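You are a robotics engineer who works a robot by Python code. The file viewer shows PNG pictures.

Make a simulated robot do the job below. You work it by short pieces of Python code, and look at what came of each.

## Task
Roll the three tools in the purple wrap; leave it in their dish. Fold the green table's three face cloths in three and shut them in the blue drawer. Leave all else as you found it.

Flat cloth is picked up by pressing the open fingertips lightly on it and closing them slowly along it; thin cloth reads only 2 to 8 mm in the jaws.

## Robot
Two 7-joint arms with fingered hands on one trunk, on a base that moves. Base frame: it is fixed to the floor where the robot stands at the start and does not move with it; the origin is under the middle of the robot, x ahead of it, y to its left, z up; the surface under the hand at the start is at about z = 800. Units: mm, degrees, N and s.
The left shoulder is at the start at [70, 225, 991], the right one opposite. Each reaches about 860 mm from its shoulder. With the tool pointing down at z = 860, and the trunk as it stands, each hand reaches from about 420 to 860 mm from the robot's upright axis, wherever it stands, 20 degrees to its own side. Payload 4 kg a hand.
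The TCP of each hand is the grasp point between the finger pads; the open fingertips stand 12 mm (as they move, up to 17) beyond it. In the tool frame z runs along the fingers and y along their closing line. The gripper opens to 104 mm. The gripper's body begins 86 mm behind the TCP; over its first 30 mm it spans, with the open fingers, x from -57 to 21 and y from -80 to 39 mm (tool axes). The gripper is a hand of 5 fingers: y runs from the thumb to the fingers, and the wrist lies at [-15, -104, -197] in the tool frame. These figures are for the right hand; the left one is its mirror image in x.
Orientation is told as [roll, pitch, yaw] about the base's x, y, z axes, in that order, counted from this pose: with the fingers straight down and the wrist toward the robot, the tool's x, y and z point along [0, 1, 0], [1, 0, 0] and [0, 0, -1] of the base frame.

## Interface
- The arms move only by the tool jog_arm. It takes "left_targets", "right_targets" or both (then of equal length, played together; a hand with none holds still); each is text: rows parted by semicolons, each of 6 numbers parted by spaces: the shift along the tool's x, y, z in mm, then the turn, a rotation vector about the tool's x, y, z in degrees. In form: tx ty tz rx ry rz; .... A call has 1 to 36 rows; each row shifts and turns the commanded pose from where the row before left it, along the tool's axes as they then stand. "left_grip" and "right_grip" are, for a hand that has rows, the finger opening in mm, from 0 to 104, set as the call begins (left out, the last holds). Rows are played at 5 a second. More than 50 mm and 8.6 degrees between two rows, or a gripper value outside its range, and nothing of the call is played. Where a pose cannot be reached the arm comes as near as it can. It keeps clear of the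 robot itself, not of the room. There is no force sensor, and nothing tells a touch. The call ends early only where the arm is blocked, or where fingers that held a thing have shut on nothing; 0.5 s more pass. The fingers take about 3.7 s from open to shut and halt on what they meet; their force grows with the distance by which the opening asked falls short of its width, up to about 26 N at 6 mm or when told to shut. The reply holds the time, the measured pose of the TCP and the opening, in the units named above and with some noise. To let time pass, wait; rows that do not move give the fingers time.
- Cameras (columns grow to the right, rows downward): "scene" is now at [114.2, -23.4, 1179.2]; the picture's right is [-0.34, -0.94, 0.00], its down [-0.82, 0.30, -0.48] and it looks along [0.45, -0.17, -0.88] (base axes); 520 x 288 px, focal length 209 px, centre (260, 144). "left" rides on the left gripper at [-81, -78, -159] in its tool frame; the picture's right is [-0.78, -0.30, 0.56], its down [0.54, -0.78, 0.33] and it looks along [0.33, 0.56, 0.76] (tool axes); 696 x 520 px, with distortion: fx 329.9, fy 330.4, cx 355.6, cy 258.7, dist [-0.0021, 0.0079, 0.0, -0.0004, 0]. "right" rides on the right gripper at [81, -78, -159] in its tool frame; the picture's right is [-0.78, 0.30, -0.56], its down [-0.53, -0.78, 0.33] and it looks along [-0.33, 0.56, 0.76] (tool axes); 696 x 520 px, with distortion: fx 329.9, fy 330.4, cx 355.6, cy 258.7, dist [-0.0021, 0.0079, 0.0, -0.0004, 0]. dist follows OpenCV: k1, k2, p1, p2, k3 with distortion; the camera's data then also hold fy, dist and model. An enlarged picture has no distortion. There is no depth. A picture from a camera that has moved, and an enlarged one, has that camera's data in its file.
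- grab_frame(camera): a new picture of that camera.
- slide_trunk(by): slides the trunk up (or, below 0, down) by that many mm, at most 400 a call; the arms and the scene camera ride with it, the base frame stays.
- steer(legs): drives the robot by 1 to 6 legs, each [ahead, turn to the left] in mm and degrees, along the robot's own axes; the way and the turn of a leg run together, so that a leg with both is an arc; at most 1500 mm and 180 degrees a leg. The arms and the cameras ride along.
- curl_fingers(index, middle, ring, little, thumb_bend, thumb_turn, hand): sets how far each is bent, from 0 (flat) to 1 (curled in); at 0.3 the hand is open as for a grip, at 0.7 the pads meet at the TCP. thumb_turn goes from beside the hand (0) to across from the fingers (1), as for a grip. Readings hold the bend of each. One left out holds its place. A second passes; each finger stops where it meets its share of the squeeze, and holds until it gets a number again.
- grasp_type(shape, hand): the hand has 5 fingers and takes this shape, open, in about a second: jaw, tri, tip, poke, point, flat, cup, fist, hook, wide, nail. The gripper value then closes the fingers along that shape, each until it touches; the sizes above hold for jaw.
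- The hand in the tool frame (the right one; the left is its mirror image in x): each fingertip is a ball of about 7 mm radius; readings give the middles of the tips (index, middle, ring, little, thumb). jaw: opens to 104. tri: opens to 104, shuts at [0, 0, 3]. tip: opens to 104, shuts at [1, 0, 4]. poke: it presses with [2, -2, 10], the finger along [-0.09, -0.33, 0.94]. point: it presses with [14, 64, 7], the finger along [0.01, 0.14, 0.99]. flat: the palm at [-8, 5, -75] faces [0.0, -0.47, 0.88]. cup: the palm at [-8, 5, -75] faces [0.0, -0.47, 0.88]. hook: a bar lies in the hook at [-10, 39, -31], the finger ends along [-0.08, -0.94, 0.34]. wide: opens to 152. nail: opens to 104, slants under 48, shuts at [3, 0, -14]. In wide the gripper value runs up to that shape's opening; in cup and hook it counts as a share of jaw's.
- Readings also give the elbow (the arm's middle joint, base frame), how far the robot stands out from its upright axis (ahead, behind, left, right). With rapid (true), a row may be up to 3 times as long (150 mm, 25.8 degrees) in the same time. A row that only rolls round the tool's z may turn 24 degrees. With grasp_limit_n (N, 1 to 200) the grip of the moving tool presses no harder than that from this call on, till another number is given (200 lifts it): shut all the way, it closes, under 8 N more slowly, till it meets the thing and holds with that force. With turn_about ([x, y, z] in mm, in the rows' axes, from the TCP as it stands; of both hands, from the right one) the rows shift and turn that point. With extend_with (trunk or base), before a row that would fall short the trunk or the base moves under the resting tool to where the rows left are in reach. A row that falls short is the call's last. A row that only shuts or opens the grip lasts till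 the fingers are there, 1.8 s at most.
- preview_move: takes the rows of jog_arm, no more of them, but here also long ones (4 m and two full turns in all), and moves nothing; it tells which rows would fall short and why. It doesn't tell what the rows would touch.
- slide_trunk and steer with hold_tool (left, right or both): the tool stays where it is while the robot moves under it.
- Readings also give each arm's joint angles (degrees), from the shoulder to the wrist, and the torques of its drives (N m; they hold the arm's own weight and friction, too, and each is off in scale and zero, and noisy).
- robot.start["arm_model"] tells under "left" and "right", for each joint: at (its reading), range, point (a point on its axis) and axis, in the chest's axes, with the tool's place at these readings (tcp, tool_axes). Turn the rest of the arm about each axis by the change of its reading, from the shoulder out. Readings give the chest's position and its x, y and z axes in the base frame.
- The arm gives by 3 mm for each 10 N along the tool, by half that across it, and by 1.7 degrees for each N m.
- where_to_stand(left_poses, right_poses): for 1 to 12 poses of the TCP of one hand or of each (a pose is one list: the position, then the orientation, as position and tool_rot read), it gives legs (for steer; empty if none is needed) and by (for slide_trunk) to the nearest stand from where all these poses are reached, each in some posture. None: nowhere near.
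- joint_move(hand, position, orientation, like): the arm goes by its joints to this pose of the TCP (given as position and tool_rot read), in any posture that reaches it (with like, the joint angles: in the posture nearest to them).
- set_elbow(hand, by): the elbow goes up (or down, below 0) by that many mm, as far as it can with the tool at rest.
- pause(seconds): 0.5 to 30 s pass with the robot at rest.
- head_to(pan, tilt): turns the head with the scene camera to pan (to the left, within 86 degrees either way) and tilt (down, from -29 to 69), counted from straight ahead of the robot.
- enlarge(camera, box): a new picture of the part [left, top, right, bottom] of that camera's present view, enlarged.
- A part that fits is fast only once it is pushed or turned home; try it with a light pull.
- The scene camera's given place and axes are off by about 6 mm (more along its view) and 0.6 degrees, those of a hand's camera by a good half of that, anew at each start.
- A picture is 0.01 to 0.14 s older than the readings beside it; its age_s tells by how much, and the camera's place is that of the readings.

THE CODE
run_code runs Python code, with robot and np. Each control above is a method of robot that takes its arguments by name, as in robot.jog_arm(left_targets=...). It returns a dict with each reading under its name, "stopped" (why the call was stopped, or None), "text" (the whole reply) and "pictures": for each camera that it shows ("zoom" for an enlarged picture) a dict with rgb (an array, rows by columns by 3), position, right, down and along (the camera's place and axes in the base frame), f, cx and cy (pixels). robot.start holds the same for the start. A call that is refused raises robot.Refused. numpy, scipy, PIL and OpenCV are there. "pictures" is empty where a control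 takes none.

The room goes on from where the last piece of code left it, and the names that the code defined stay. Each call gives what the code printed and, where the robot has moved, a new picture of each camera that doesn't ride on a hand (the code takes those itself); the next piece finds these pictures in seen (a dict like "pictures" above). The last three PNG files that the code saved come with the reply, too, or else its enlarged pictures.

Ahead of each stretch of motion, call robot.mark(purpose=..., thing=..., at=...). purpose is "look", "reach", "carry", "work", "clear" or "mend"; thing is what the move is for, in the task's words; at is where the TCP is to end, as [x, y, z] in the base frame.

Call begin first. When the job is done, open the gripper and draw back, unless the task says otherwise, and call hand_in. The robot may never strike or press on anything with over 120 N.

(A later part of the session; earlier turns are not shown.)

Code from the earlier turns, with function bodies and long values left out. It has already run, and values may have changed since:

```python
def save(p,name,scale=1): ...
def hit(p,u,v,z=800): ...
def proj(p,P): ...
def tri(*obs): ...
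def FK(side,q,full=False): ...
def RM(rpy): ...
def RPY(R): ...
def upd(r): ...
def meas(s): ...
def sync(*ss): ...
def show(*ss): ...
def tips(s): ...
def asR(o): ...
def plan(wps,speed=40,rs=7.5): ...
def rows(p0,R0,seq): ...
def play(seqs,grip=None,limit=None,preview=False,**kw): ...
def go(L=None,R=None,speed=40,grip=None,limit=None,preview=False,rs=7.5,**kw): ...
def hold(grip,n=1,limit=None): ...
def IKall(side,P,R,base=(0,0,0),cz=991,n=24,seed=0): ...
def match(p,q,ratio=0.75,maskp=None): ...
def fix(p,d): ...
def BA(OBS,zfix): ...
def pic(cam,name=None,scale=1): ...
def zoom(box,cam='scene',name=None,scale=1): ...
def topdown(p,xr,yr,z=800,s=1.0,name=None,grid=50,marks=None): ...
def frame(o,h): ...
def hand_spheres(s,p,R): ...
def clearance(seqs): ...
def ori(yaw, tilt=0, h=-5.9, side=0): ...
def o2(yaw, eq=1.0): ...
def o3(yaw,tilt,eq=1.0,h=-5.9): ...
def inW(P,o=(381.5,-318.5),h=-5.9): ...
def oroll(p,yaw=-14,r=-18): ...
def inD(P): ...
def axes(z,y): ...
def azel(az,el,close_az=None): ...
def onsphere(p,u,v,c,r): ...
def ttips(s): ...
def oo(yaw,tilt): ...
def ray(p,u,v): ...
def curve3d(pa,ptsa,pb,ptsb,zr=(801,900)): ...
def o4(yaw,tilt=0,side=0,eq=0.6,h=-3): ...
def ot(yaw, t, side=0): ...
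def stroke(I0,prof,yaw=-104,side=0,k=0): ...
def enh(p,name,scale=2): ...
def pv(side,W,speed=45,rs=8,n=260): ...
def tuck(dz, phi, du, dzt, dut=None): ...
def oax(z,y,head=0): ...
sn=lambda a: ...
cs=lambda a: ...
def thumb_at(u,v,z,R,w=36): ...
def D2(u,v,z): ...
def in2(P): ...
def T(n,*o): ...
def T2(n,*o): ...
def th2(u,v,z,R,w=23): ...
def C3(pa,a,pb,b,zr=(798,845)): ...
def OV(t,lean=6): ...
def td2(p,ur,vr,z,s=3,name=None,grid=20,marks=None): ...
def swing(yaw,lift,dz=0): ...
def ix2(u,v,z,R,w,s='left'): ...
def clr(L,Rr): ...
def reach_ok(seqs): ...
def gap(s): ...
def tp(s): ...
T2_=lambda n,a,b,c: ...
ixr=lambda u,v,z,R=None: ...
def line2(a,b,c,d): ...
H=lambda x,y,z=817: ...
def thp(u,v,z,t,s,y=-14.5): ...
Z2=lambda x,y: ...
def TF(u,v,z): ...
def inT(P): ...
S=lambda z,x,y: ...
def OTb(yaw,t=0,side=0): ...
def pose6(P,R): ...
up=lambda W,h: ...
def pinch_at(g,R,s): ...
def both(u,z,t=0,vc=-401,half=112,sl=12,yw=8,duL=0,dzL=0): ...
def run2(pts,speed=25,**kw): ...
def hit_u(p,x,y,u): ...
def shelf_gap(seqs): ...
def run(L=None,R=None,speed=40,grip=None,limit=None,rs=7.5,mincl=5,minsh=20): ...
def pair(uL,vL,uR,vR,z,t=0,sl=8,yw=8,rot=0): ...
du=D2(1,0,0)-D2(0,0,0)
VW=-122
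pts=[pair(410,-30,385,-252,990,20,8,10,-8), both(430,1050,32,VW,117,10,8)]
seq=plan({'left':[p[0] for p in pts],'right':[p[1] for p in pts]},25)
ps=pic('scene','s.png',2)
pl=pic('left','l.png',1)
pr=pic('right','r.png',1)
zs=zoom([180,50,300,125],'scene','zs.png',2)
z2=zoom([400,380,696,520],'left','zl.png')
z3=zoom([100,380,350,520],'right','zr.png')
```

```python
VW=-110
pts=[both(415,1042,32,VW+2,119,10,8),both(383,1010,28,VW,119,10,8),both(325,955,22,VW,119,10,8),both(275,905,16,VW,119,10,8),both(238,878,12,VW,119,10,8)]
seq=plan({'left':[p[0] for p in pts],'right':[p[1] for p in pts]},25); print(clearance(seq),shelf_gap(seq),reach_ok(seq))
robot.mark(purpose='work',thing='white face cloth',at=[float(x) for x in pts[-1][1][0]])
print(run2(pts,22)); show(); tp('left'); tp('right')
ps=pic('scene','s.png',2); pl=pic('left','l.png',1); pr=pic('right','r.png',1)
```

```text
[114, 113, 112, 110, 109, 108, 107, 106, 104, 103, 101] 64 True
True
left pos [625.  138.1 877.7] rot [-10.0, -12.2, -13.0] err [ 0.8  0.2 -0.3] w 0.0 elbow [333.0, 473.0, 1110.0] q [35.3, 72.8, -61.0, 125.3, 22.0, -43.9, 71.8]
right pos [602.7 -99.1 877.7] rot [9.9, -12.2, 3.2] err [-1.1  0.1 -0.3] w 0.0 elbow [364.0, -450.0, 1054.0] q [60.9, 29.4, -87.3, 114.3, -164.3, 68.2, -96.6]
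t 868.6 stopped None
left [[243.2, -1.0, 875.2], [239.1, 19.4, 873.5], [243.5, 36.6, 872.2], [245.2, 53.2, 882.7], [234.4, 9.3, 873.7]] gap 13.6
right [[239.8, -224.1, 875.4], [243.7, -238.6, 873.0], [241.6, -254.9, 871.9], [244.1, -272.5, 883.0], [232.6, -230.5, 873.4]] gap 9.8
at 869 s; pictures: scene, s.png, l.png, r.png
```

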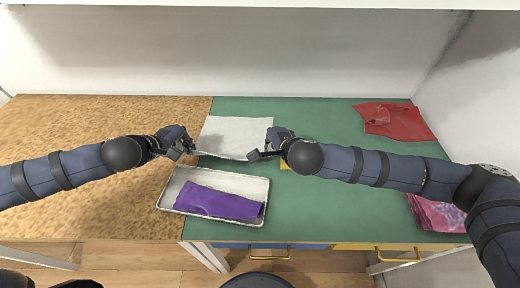

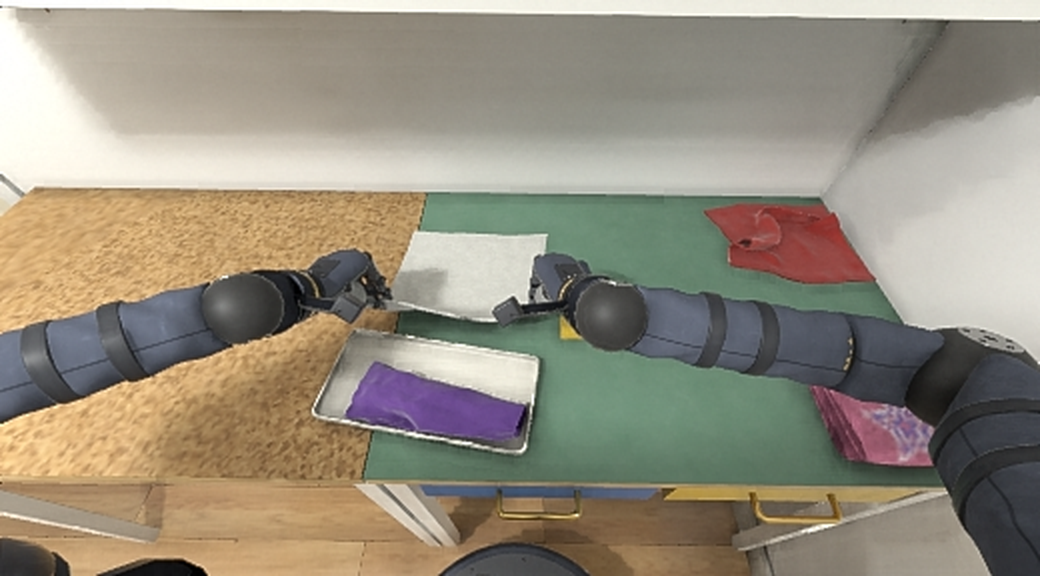

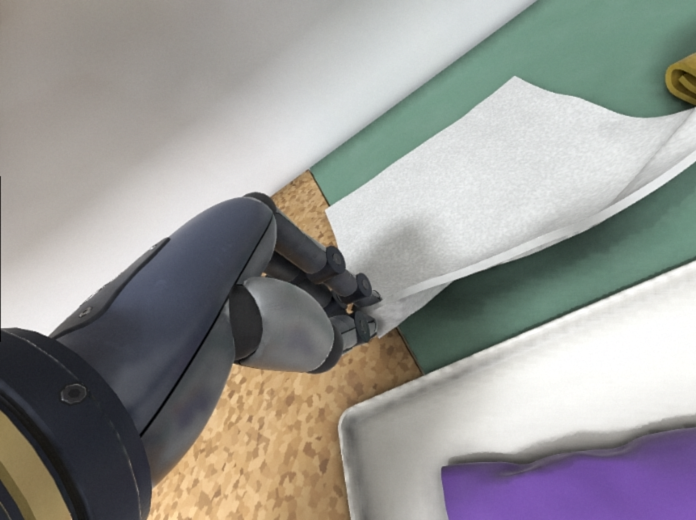

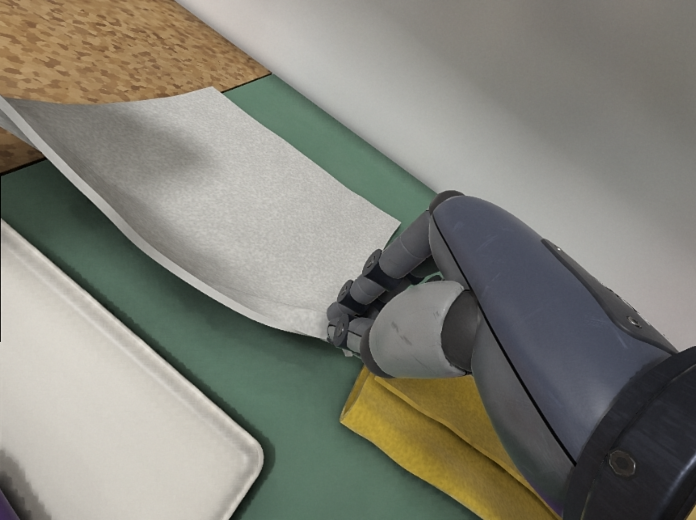

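```python
T('FL',(pl,327,209),(pr,213,87),S(ps,414,231)); T('FR',(pl,515,76),(pr,400,222),S(ps,547,234))
for nm,p,x,y in [('FL l',pl,327,209),('FL r',pr,213,87),('FR l',pl,515,76),('FR r',pr,400,222)]: print(nm,np.round(in2(hit(p,x,y,806)),1))
z1=zoom([270,270,420,385],'right','zr.png'); z2=zoom([320,250,470,365],'left','zl.png')
```

```text
FL [850.5 119.  805. ] [1.4, 0.4, 1.8] [465.1   9.5 805. ]
FR [ 824.  -144.8  806.1] [0.4, 0.4, 0.1] [ 461.3 -255.6  806.1]
FL l [462.4   8.  806. ]
FL r [463.4   8.1 806. ]
FR l [ 462.2 -256.   806. ]
FR r [ 460.8 -255.4  806. ]
at 869 s; pictures: zr.png, zl.png
```

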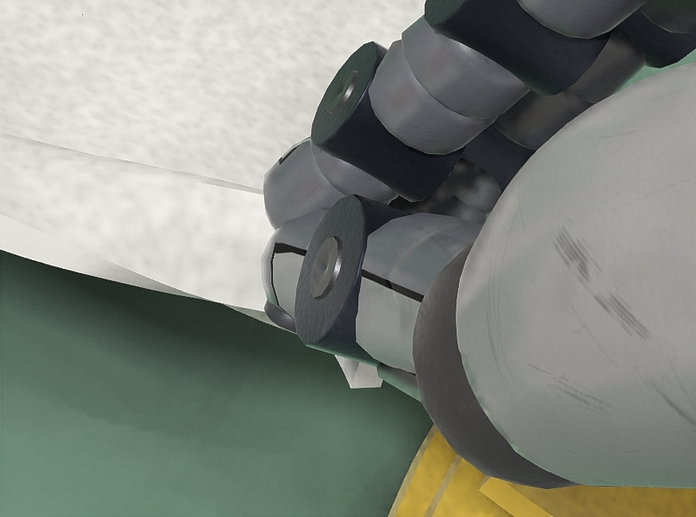

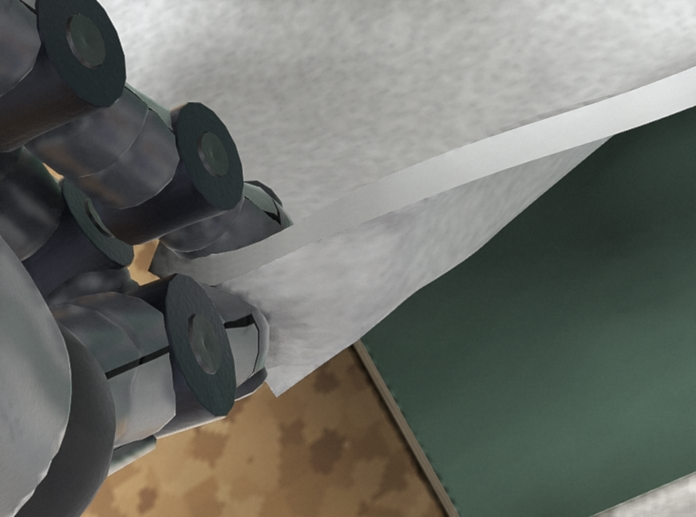

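```python
VW=-111
pts=[both(268,875,6,VW,119,9,8,3),both(302,864,-2,VW,119,8,8,5),both(328,846,-9,VW,119,8,8,7),both(341,829,-14,VW,119,8,8,7,-1)]
seq=plan({'left':[p[0] for p in pts],'right':[p[1] for p in pts]},16); print(clearance(seq),shelf_gap(seq),reach_ok(seq))
robot.mark(purpose='work',thing='white face cloth',at=[float(x) for x in pts[-1][1][0]])
print(run2(pts,16)); show(); tp('left'); tp('right')
ps=pic('scene','s.png',2); pl=pic('left','l.png',1); pr=pic('right','r.png',1)
```

```text
[96, 91, 86, 81, 77, 74, 71, 68] 148 True
True
left pos [734.7 127.1 827.1] rot [-7.9, 13.9, -13.0] err [ 1.  -0.4 -0.9] w 0.0 elbow [448.0, 371.0, 1075.0] q [57.5, 47.2, -67.7, 82.6, 62.9, -61.4, 34.1]
right pos [ 705.3 -108.2  829.7] rot [8.2, 13.9, 3.2] err [-1.   0.8  0.7] w 0.0 elbow [426.0, -364.0, 1084.0] q [69.6, 11.9, -84.7, 67.8, -121.1, 62.1, -129.5]
t 870.9 stopped None
left [[351.7, -2.2, 822.0], [347.3, 18.4, 823.4], [351.6, 35.6, 822.8], [358.0, 51.1, 833.1], [343.3, 8.0, 825.4]] gap 13.7
right [[341.4, -224.7, 826.0], [344.2, -239.3, 823.5], [342.3, -255.7, 824.8], [349.5, -272.3, 835.3], [334.1, -231.1, 827.8]] gap 9.8
at 871 s; pictures: scene, s.png, l.png, r.png
```

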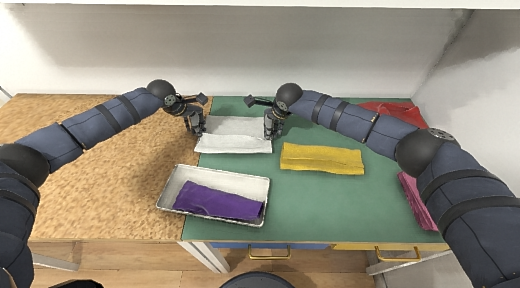

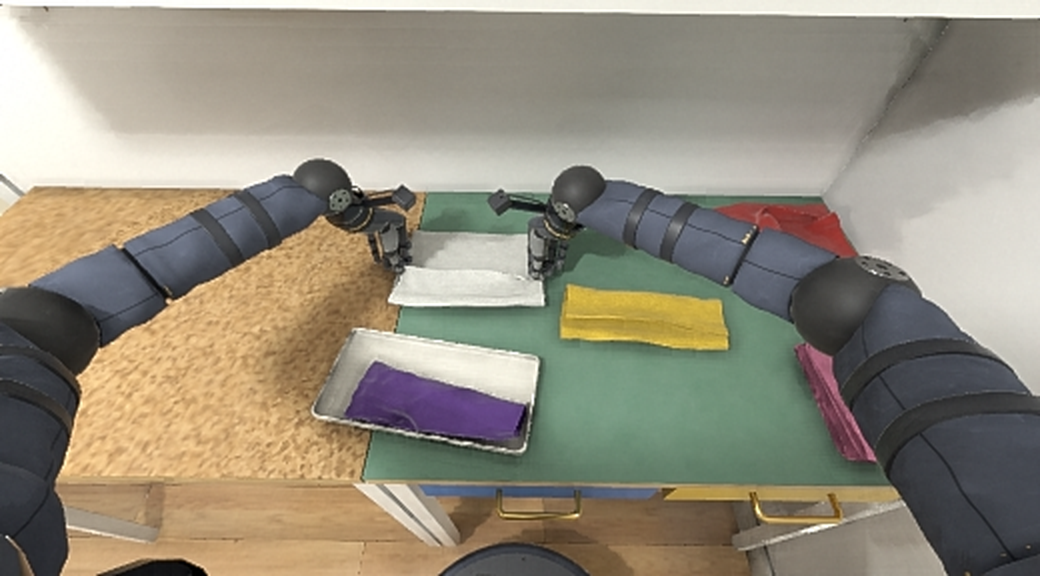

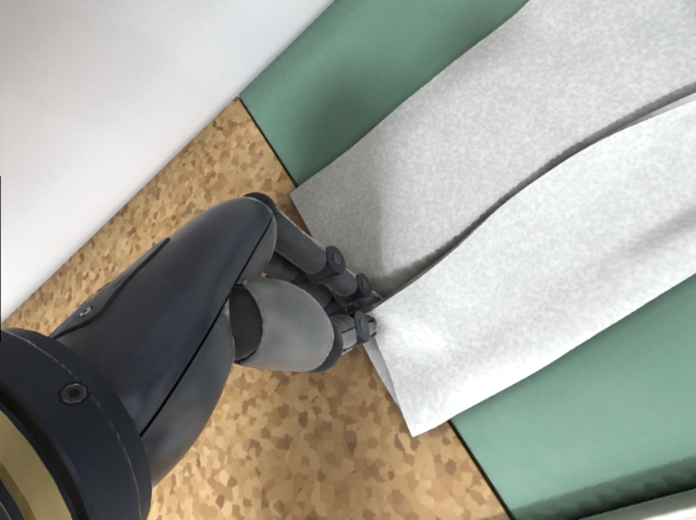

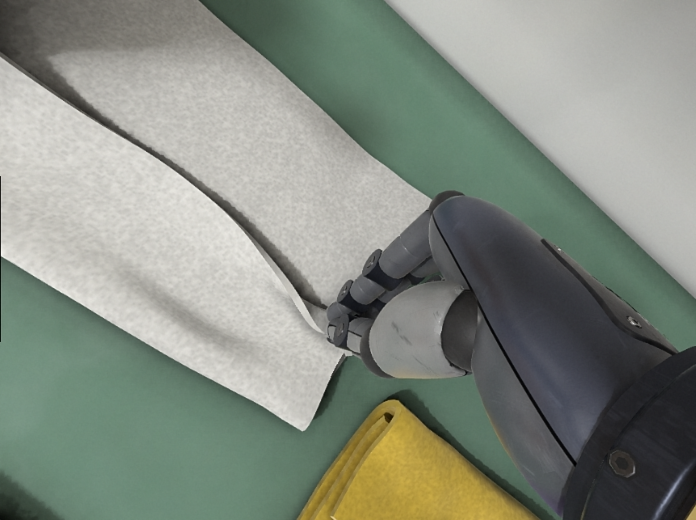

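```python
td2(pl,(250,480),(-280,30),815,2.5,'tl.png'); td2(pr,(250,480),(-280,30),815,2.5,'tr.png')
T('NL',(pl,413,437),S(ps,389,302)); T('NR',(pr,305,431),S(ps,545,306))
```

```text
NL [666.7 145.6 815.9] [0.2, 0.2] [279.7  20.3 815.9]
NR [ 643.5 -121.   811. ] [0.2, 0.2] [ 279.4 -247.3  811. ]
at 871 s; pictures: tl.png, tr.png
```

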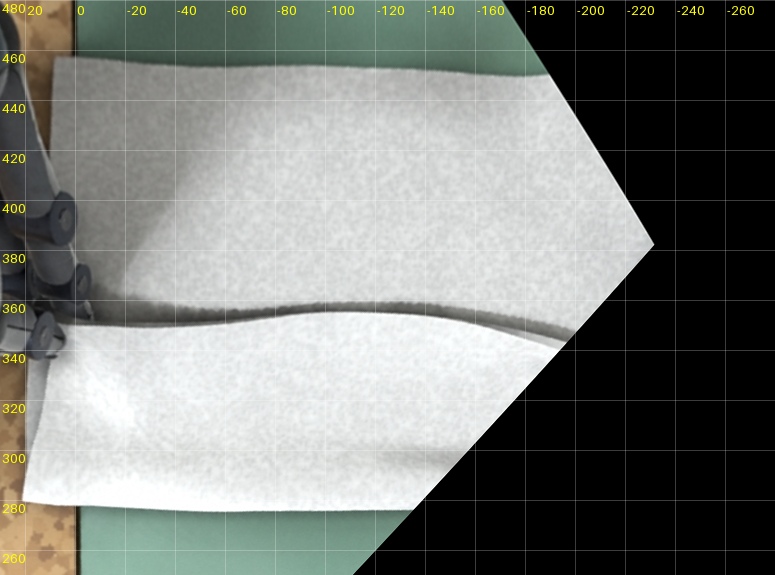

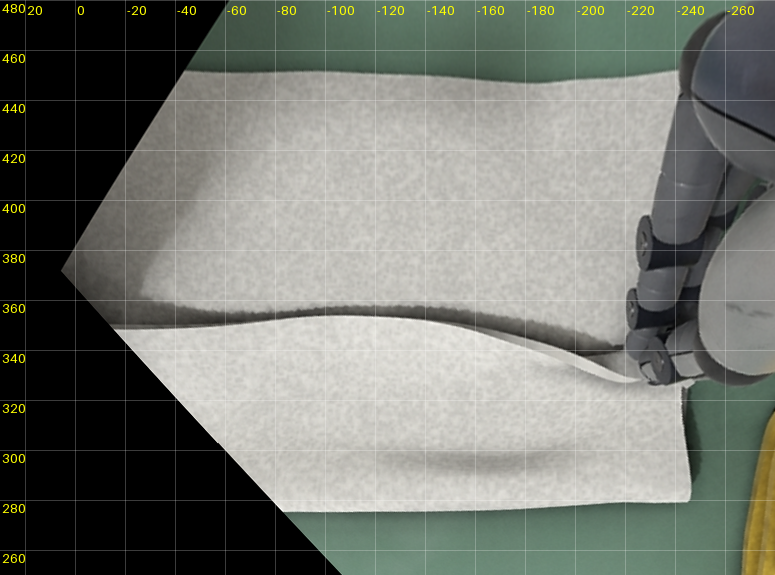

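```python
RL=OTb(-3,2,-1); RR=OTb(3,2,1)
GL=ix2(457,-16,811.5,RL,24,'left'); GR=ix2(455,-230,811.5,RR,24,'right')
for s,G in (('left',GL),('right',GR)):
    print(s,np.round(in2(G[0]),1))
p1=both(361,831,-14,VW,119,8,8,7,-1); p2=both(385,852,-9,VW,118,6,7,5)
Lw=[p1[0],p2[0],up(GL,22)]; Rw=[p1[1],p2[1],up(GR,22)]
seq=plan({'left':Lw+[GL],'right':Rw+[GR]},16); print(clearance(seq),shelf_gap(seq),reach_ok(seq))
```

```text
left [437.7  -8.9 814.7]
right [ 435.7 -237.1  814.7]
[68, 64, 59, 48, 35, 23, 16, 16] 142 True
at 871 s; pictures: scene
```

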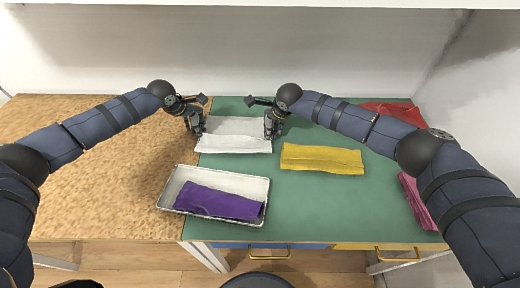

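```python
RL=OTb(-5,2,-1); RR=OTb(5,2,1)
GL=ix2(457,-18,811.5,RL,24,'left'); GR=ix2(455,-228,811.5,RR,24,'right')
robot.mark(purpose='clear',thing='white face cloth',at=[float(x) for x in p2[1][0]])
hold({'left':26,'right':26},4)
robot.mark(purpose='reach',thing='white face cloth',at=[float(x) for x in GR[0]])
print(run([p1[0],p2[0],up(GL,16)],[p1[1],p2[1],up(GR,16)],16)); show(); tp('left'); tp('right')
ps=pic('scene','s.png',2); pl=pic('left','l.png',1); pr=pic('right','r.png',1)
```

```text
True
left pos [823.  101.5 829.9] rot [-1.1, -2.2, -10.1] err [ 1.2 -0.1 -0.8] w 26.8 elbow [472.0, 328.0, 1066.0] q [59.4, 38.5, -69.6, 73.0, 43.5, -50.6, 41.3]
right pos [ 799.2 -122.4  831. ] rot [1.1, -1.9, 0.2] err [-1.3  0.5  0.3] w 24.7 elbow [441.0, -317.0, 1092.0] q [71.3, 3.6, -88.7, 51.0, -134.7, 49.9, -127.1]
t 874.4 stopped None
left [[459.0, -18.1, 826.0], [460.4, -1.2, 826.0], [462.4, 16.7, 829.6], [465.8, 30.6, 842.9], [417.8, -8.5, 826.1]] gap 42.3
right [[453.0, -226.6, 827.5], [455.4, -244.7, 827.6], [457.2, -261.1, 831.2], [460.5, -275.3, 843.0], [412.9, -237.6, 827.4]] gap 41.6
at 874 s; pictures: scene, s.png, l.png, r.png
```

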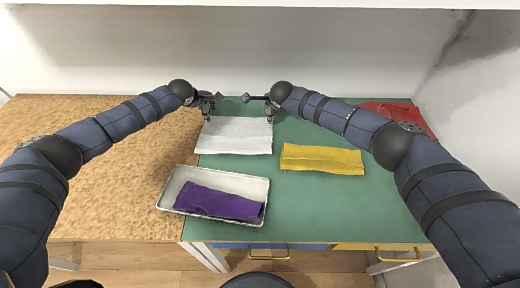

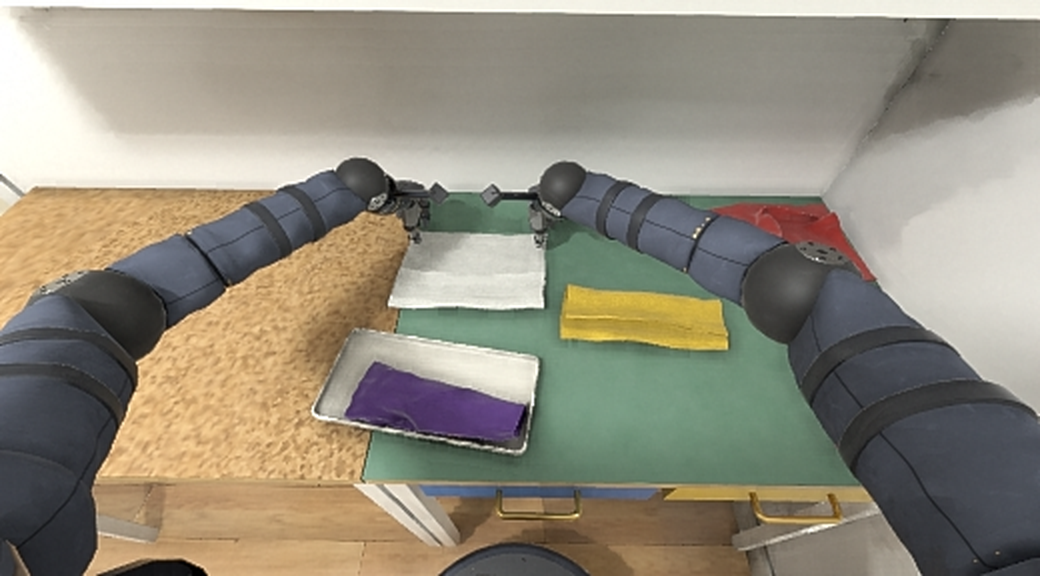

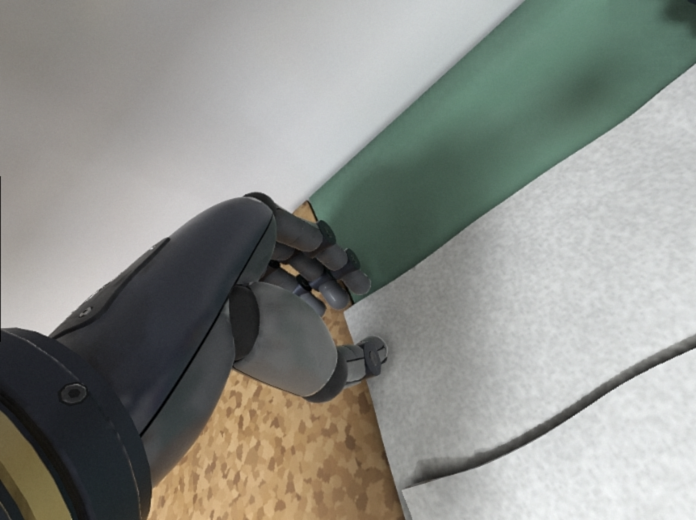

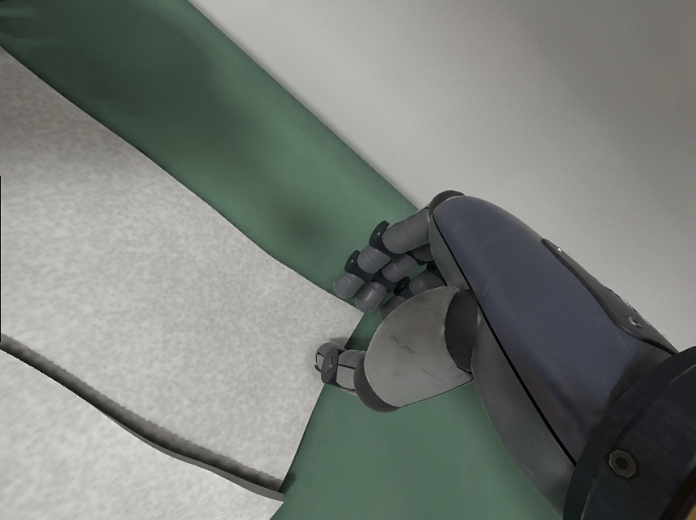

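```python
td2(pl,(340,490),(-130,40),806,4,'tl.png',marks=[in2(x)[:2] for x in tips('left')[[0,1,4]]]); td2(pr,(340,490),(-290,-120),806,4,'tr.png',marks=[in2(x)[:2] for x in tips('right')[[0,1,4]]])
for nm,p,x,y in [('flap L',pl,402,489),('flap L mid',pl,690,348),('flap R',pr,283,497),('flap R mid',pr,150,441),('flap R mid2',pr,5,349)]: print(nm,np.round(in2(hit(p,x,y,812)),1),np.round(in2(hit(p,x,y,818)),1))
```

```text
flap L [356.8  12.8 812. ] [356.5   9.5 818. ]
flap L mid [ 355.2 -122.   812. ] [ 354.9 -120.6  818. ]
flap R [ 351.5 -250.3  812. ] [ 351.4 -247.4  818. ]
flap R mid [ 348.9 -186.4  812. ] [ 348.9 -185.8  818. ]
flap R mid2 [ 355.  -125.7  812. ] [ 354.8 -127.2  818. ]
at 874 s; pictures: tl.png, tr.png
```

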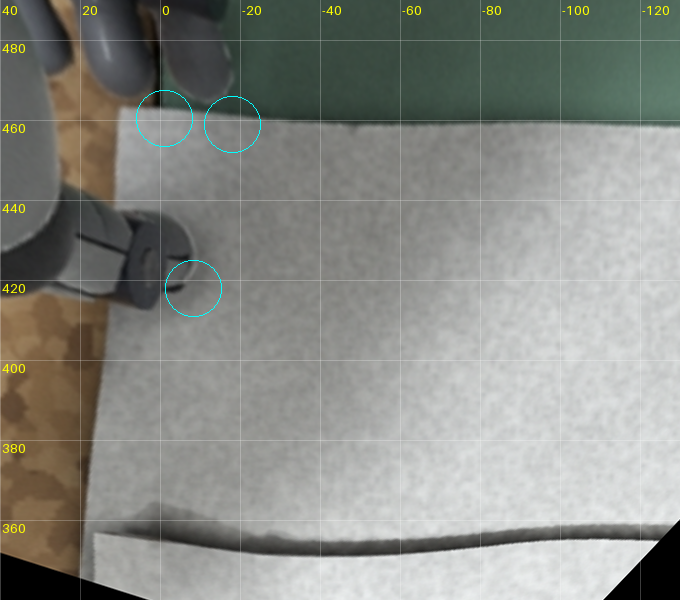

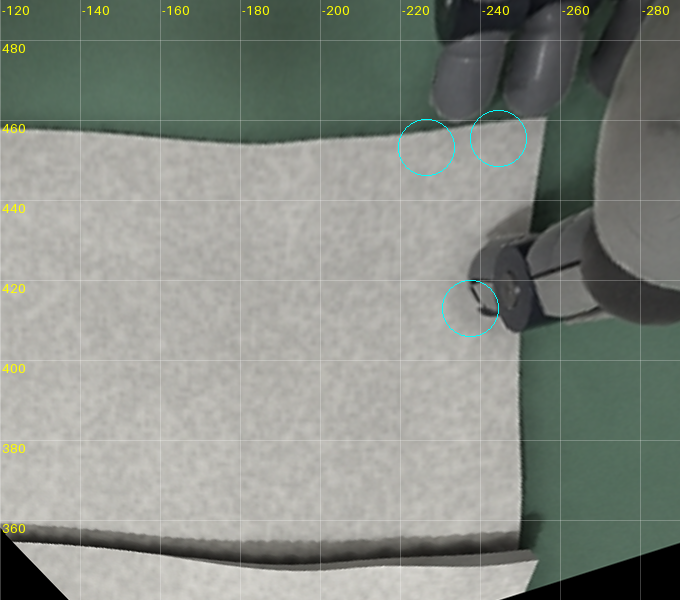

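```python
GL2=(GL[0]-4*du+np.array([0,0,-1.0]),GL[1]); GR2=(GR[0]-1.5*du+np.array([0,0,-2.5]),GR[1])
print(run([GL2],[GR2],9)); show(); tp('left'); tp('right')
```

```text
True
left pos [819.  102.4 815.3] rot [-1.2, -2.4, -10.1] err [1.2 0.4 1.6] w 26.8 elbow [469.0, 327.0, 1059.0] q [57.8, 38.2, -69.7, 72.3, 42.2, -48.9, 42.0]
right pos [ 797.5 -121.5  815.3] rot [1.1, -2.0, 0.2] err [-1.5  1.3  3.1] w 24.8 elbow [439.0, -311.0, 1084.0] q [69.9, 2.6, -89.3, 48.7, -135.4, 47.9, -127.0]
t 875.3 stopped None
left [[454.9, -17.5, 811.5], [456.4, -0.7, 811.4], [458.3, 17.3, 815.1], [461.8, 31.1, 828.3], [416.0, -7.9, 811.4]] gap 40.0
right [[451.2, -225.8, 811.8], [453.6, -244.0, 812.0], [455.4, -260.4, 815.6], [458.6, -274.6, 827.4], [412.2, -236.1, 811.5]] gap 40.4
at 875 s; pictures: scene
```

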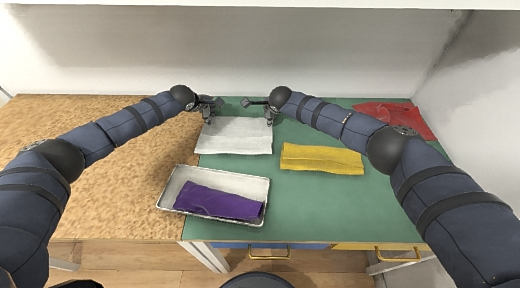

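```python
hold({'left':0,'right':0},10,14); show(); tp('left'); tp('right')
z1=zoom([250,250,450,400],'right','zr.png'); z2=zoom([290,250,490,400],'left','zl.png')
```

```text
left pos [818.5 102.3 815.9] rot [-1.2, -2.4, -10.1] err [0.7 0.3 2.2] w 0.0 elbow [469.0, 327.0, 1059.0] q [57.8, 38.3, -69.7, 72.4, 42.1, -49.1, 42.0]
right pos [ 796.8 -120.7  815.8] rot [1.2, -2.0, 0.3] err [-2.2  2.1  3.6] w 0.0 elbow [439.0, -312.0, 1084.0] q [69.9, 2.7, -89.3, 49.1, -135.4, 47.9, -126.8]
t 878.9 stopped None
left [[436.0, -21.2, 812.2], [439.1, 1.3, 811.4], [437.8, 17.5, 815.5], [439.9, 31.4, 827.6], [422.5, -10.1, 810.7]] gap 17.5
right [[436.5, -226.3, 810.7], [436.7, -244.3, 812.1], [434.9, -262.1, 814.5], [437.0, -276.3, 827.0], [424.7, -234.5, 811.0]] gap 14.4
at 879 s; pictures: scene, zr.png, zl.png
```

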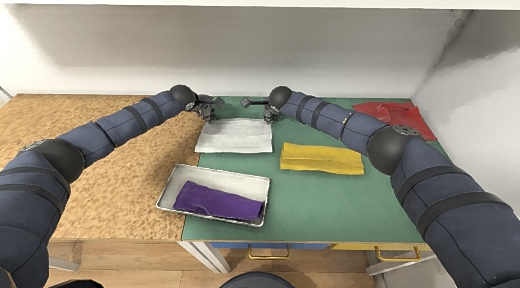

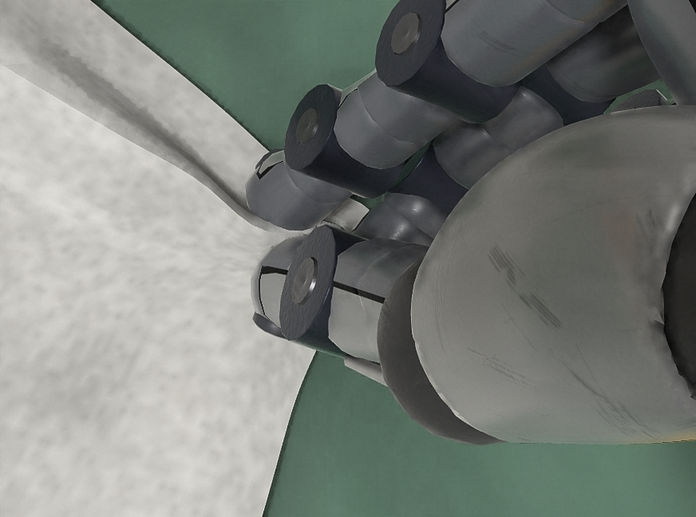

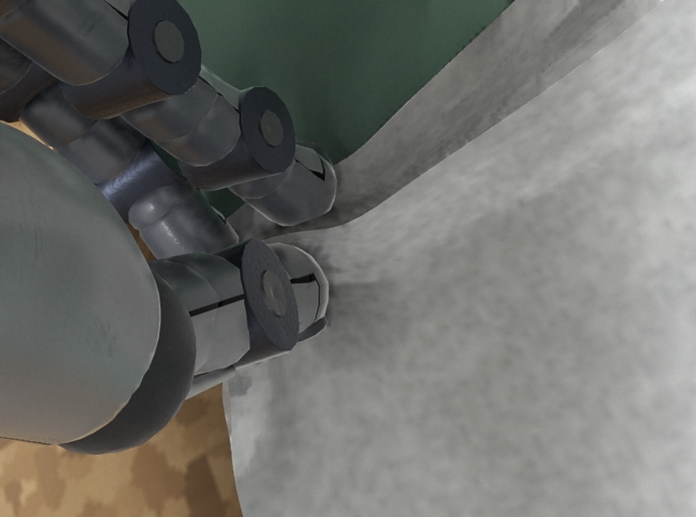

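```python
ps=pic('scene','s.png',2); pl=pic('left'); pr=pic('right')
td2(pl,(270,470),(-160,40),813,3.5,'tl.png'); td2(pr,(270,470),(-290,-90),813,3.5,'tr.png'); td2(zoom([180,105,300,165]),(260,480),(-290,40),813,2.5,'ts.png')
```

```text
at 879 s; pictures: tl.png, tr.png, ts.png
```

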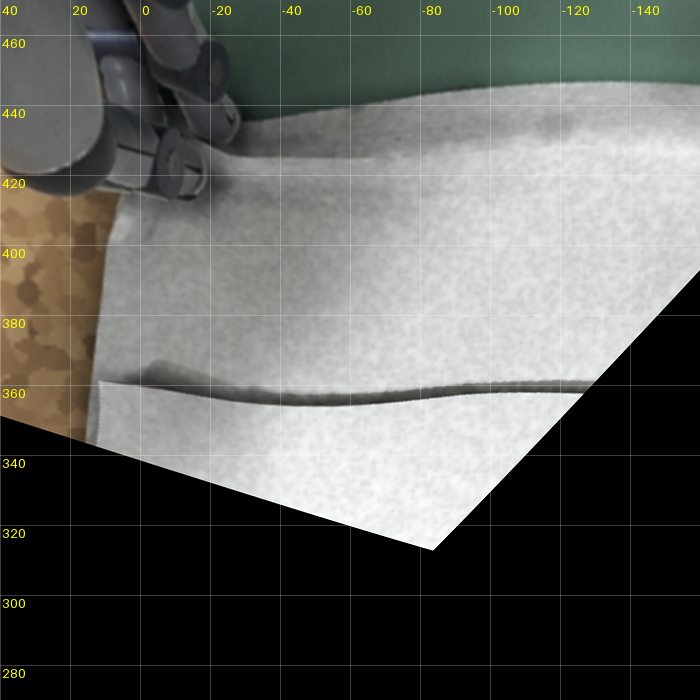

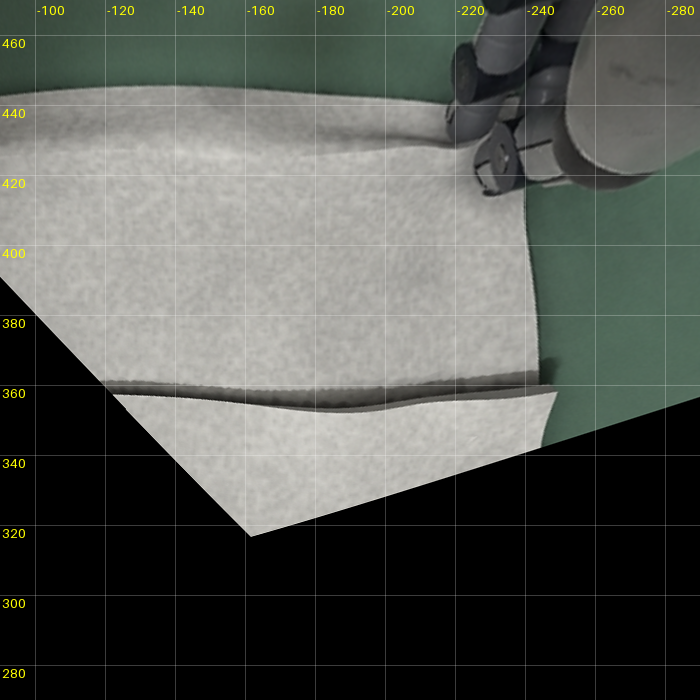

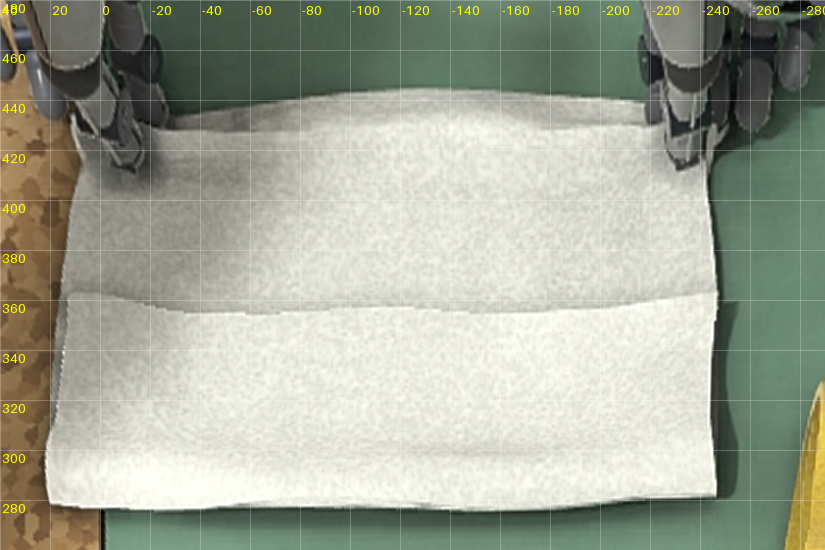

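```python
pts=[pair(423,-8,423,-237,836,3,2,5),pair(400,-6,400,-236,858,6,3,5),pair(367,-4,367,-235,866,9,4,5),pair(336,-3,336,-234,855,12,5,5),pair(311,-2,311,-233,835,15,5,5)]
robot.mark(purpose='work',thing='white face cloth',at=[float(x) for x in pts[-1][1][0]])
print(run2(pts,15)); show(); tp('left'); tp('right')
ps=pic('scene','s.png',2); pl=pic('left','l.png',1); pr=pic('right','r.png',1)
```

```text
True
left pos [697.  120.9 834.5] rot [-5.2, -15.0, -10.0] err [ 1.   0.2 -0.5] w 0.0 elbow [377.0, 427.0, 1058.0] q [39.4, 58.8, -64.8, 110.0, 13.6, -47.2, 71.4]
right pos [ 674.4 -109.5  835.7] rot [4.9, -14.9, 0.3] err [-1.8 -0.1  0.7] w 0.0 elbow [423.0, -405.0, 1128.0] q [78.7, 19.1, -112.1, 96.5, -163.6, 58.6, -76.8]
t 882.2 stopped None
left [[316.1, -13.3, 831.5], [318.2, 8.1, 829.6], [315.8, 25.6, 832.4], [315.3, 40.4, 843.4], [301.7, -1.8, 827.8]] gap 18.8
right [[315.2, -224.2, 833.7], [314.6, -243.3, 832.2], [312.6, -261.1, 832.7], [312.4, -276.5, 844.2], [303.8, -233.1, 829.8]] gap 15.0
at 882 s; pictures: scene, s.png, l.png, r.png
```

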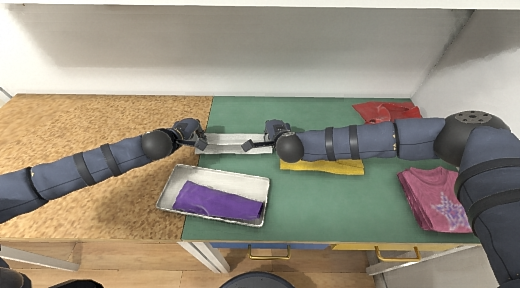

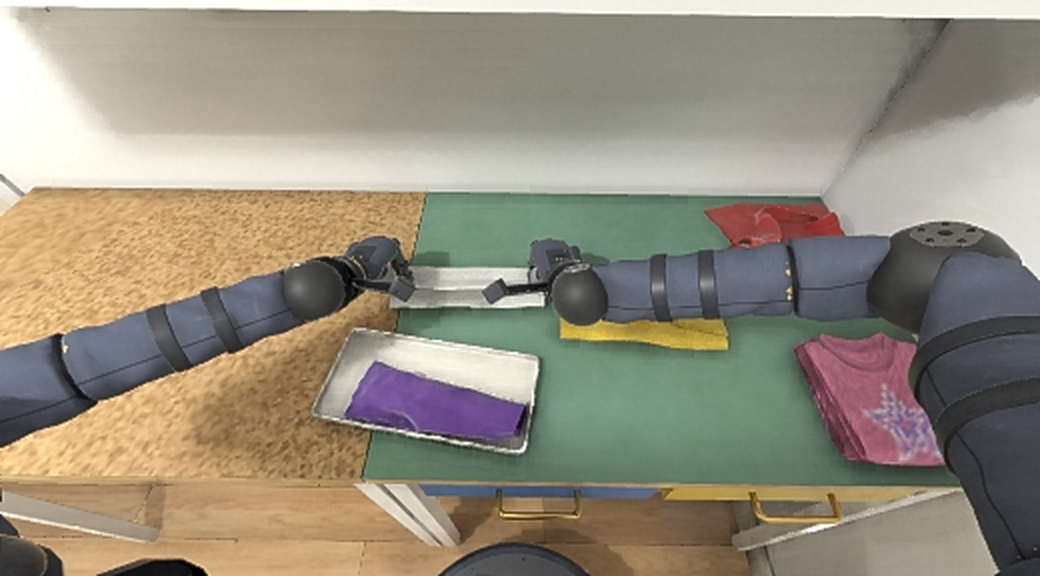

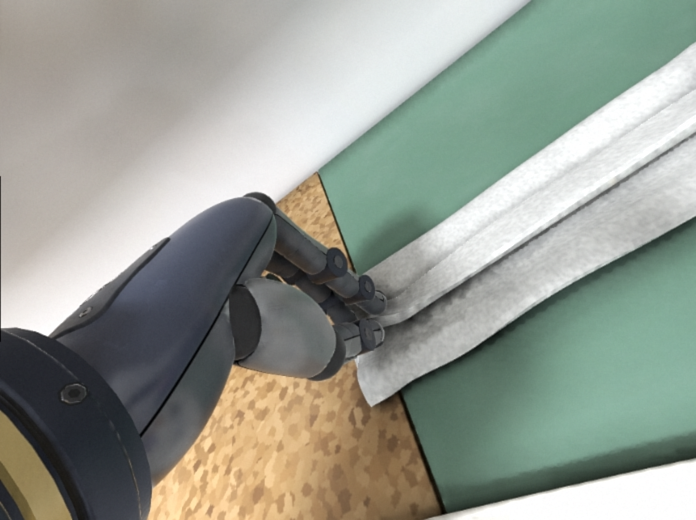

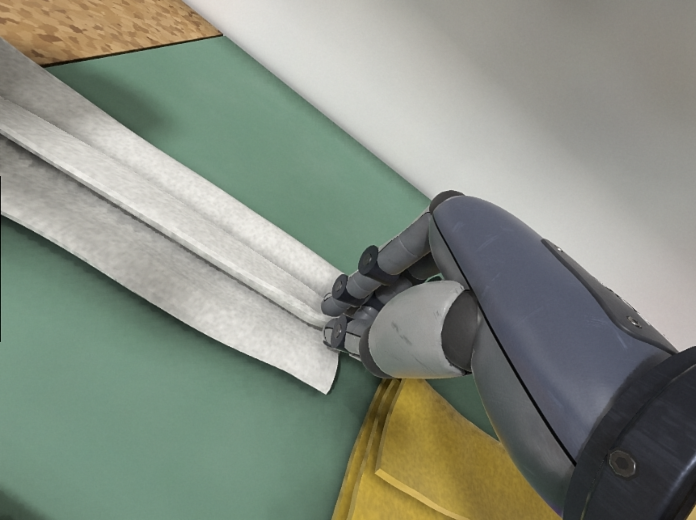

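```python
td2(pl,(260,400),(-200,40),818,3.2,'tl.png'); td2(pr,(260,400),(-280,-40),818,3.2,'tr.png'); zs=zoom([185,115,295,165],'scene','zs.png',2)
```

```text
at 882 s; pictures: tl.png, tr.png, zs.png
```

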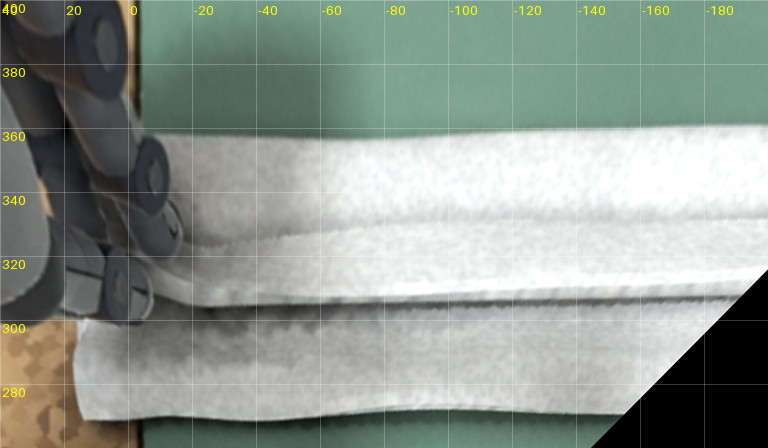

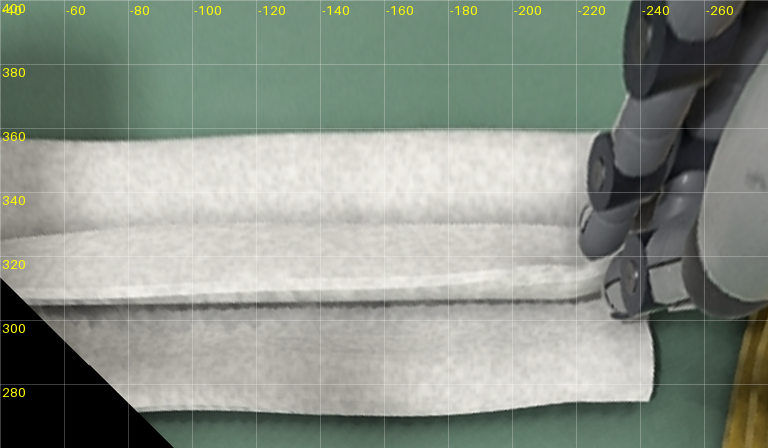

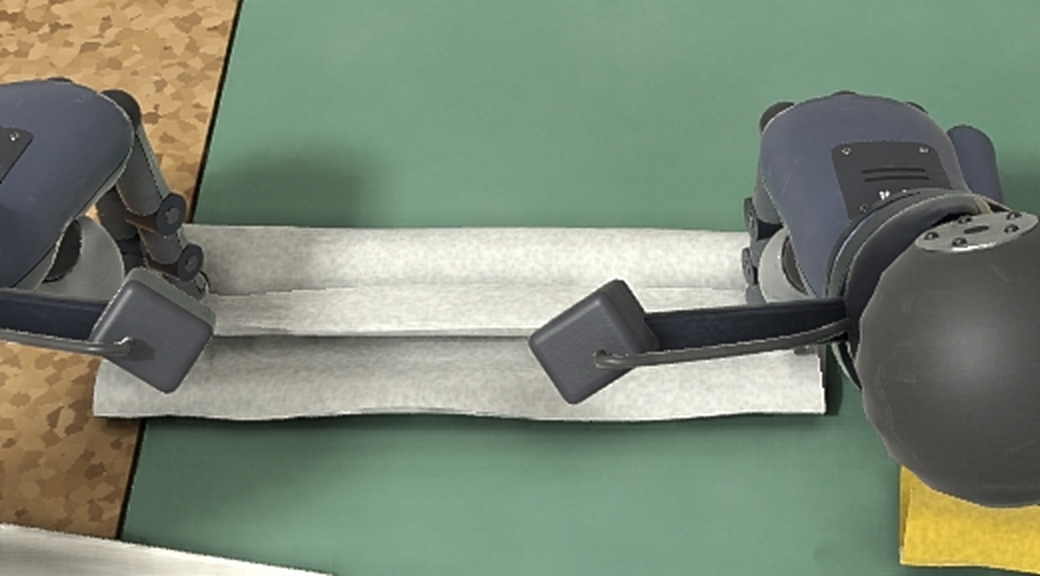

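```python
pts=[pair(306,-2,306,-233,841,15,5,5),pair(292,0,292,-235,856,15,5,5),pair(280,5,285,-255,905,12,6,5)]
robot.mark(purpose='clear',thing='white face cloth',at=[float(x) for x in pts[-1][1][0]])
hold({'left':34,'right':34},5)
print(run2(pts,16)); show()
ps=pic('scene','s.png',2); pl=pic('left','l.png',1); pr=pic('right','r.png',1)
```

```text
True
left pos [666.7 130.9 903.9] rot [-6.0, -12.2, -9.7] err [ 1.   0.6 -1.1] w 35.5 elbow [366.0, 452.0, 1097.0] q [44.1, 66.3, -61.4, 121.7, 26.9, -55.1, 67.4]
right pos [ 646.9 -128.4  905.5] rot [5.8, -12.3, 0.3] err [-1.5  0.7  0.5] w 34.7 elbow [409.0, -443.0, 1175.0] q [87.1, 26.3, -109.3, 109.1, -153.0, 62.1, -81.3]
t 886.8 stopped None
at 887 s; pictures: scene, s.png, l.png, r.png
```

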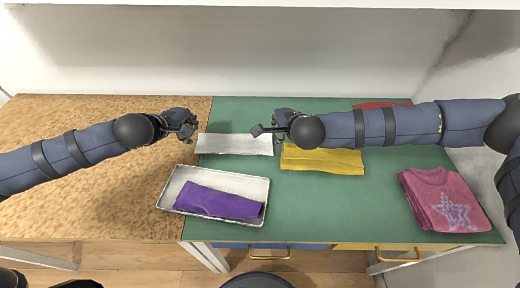

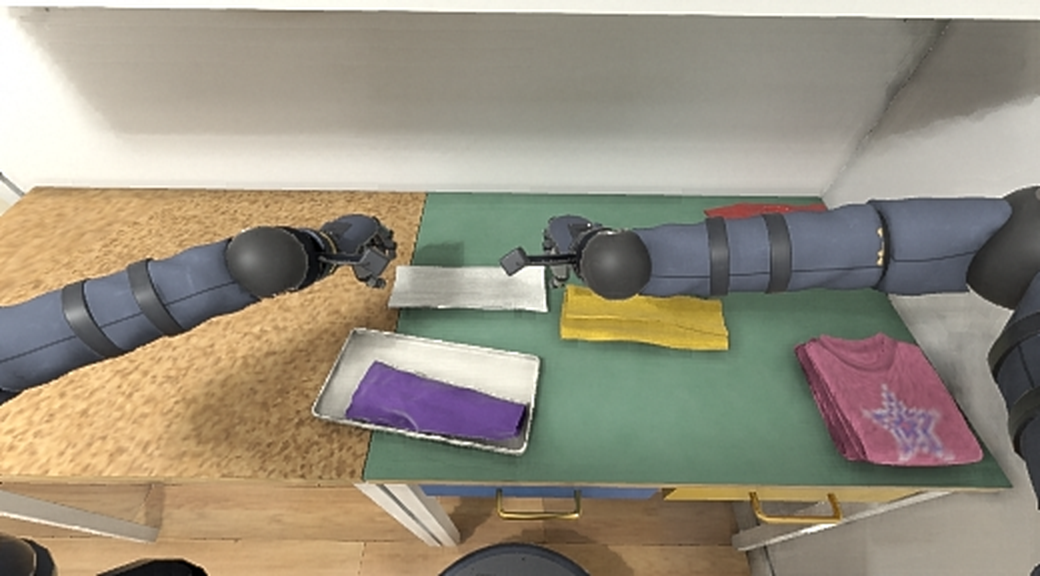

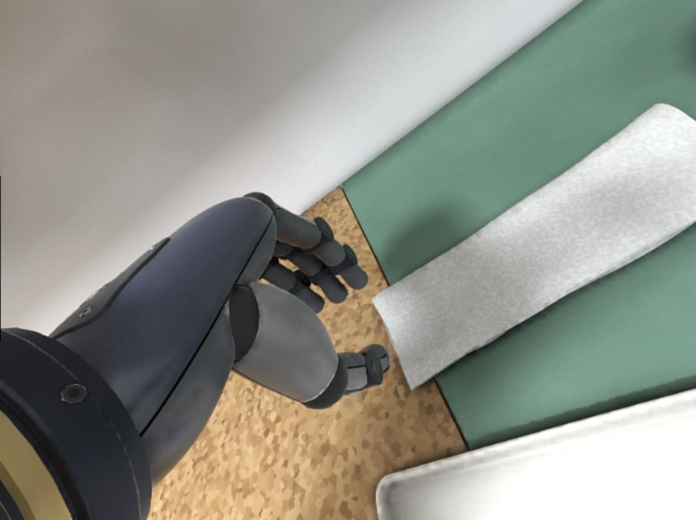

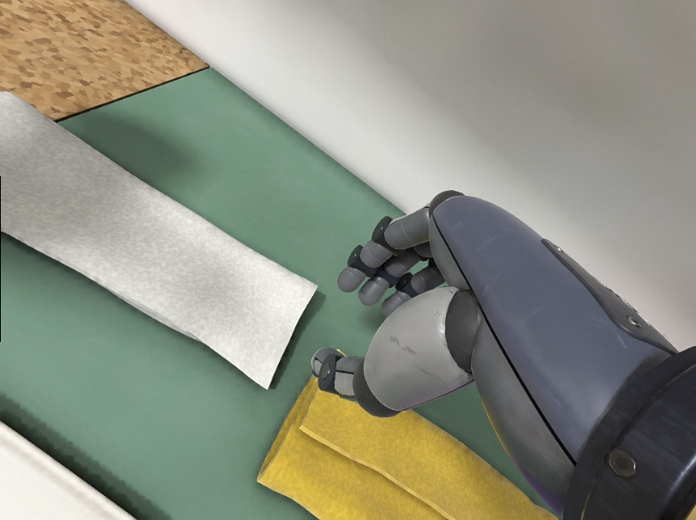

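```python
pl0,pr0=pl,pr
for nm,p,x,y in [('W NL',pl,412,390),('W FL',pl,372,300),('W NR',pr,268,389),('W FR',pr,318,287)]: print(nm,np.round(in2(hit(p,x,y,820)),1))
W1=(D2(345,-420,935),OTb(-6,10,3)); W2=(D2(395,-585,930),OTb(-16,8,0))
robot.mark(purpose='reach',thing='red face cloth',at=[float(x) for x in W2[0]])
print(run(None,[W1,W2],45)); show()
ps=pic('scene','s.png',2); pr=pic('right','r.png',1)
```

```text
W NL [265.4  17.2 820. ]
W FL [356.5  19.8 820. ]
W NR [ 264.7 -249.1  820. ]
W FR [ 364.5 -248.7  820. ]
True
left pos [666.7 130.4 904.2] rot [-6.0, -12.2, -9.7] err [ 1.   0.1 -0.8] w 35.5 elbow [366.0, 452.0, 1097.0] q [44.2, 66.3, -61.4, 121.7, 26.9, -55.1, 67.4]
right pos [ 729.7 -467.4  930.7] rot [-0.1, -8.0, -20.6] err [-0.  -0.1  0.7] w 34.7 elbow [325.0, -531.0, 1215.0] q [96.5, 47.5, -115.6, 82.6, -127.5, 43.9, -110.2]
t 888.9 stopped None
at 889 s; pictures: scene, s.png, r.png
```

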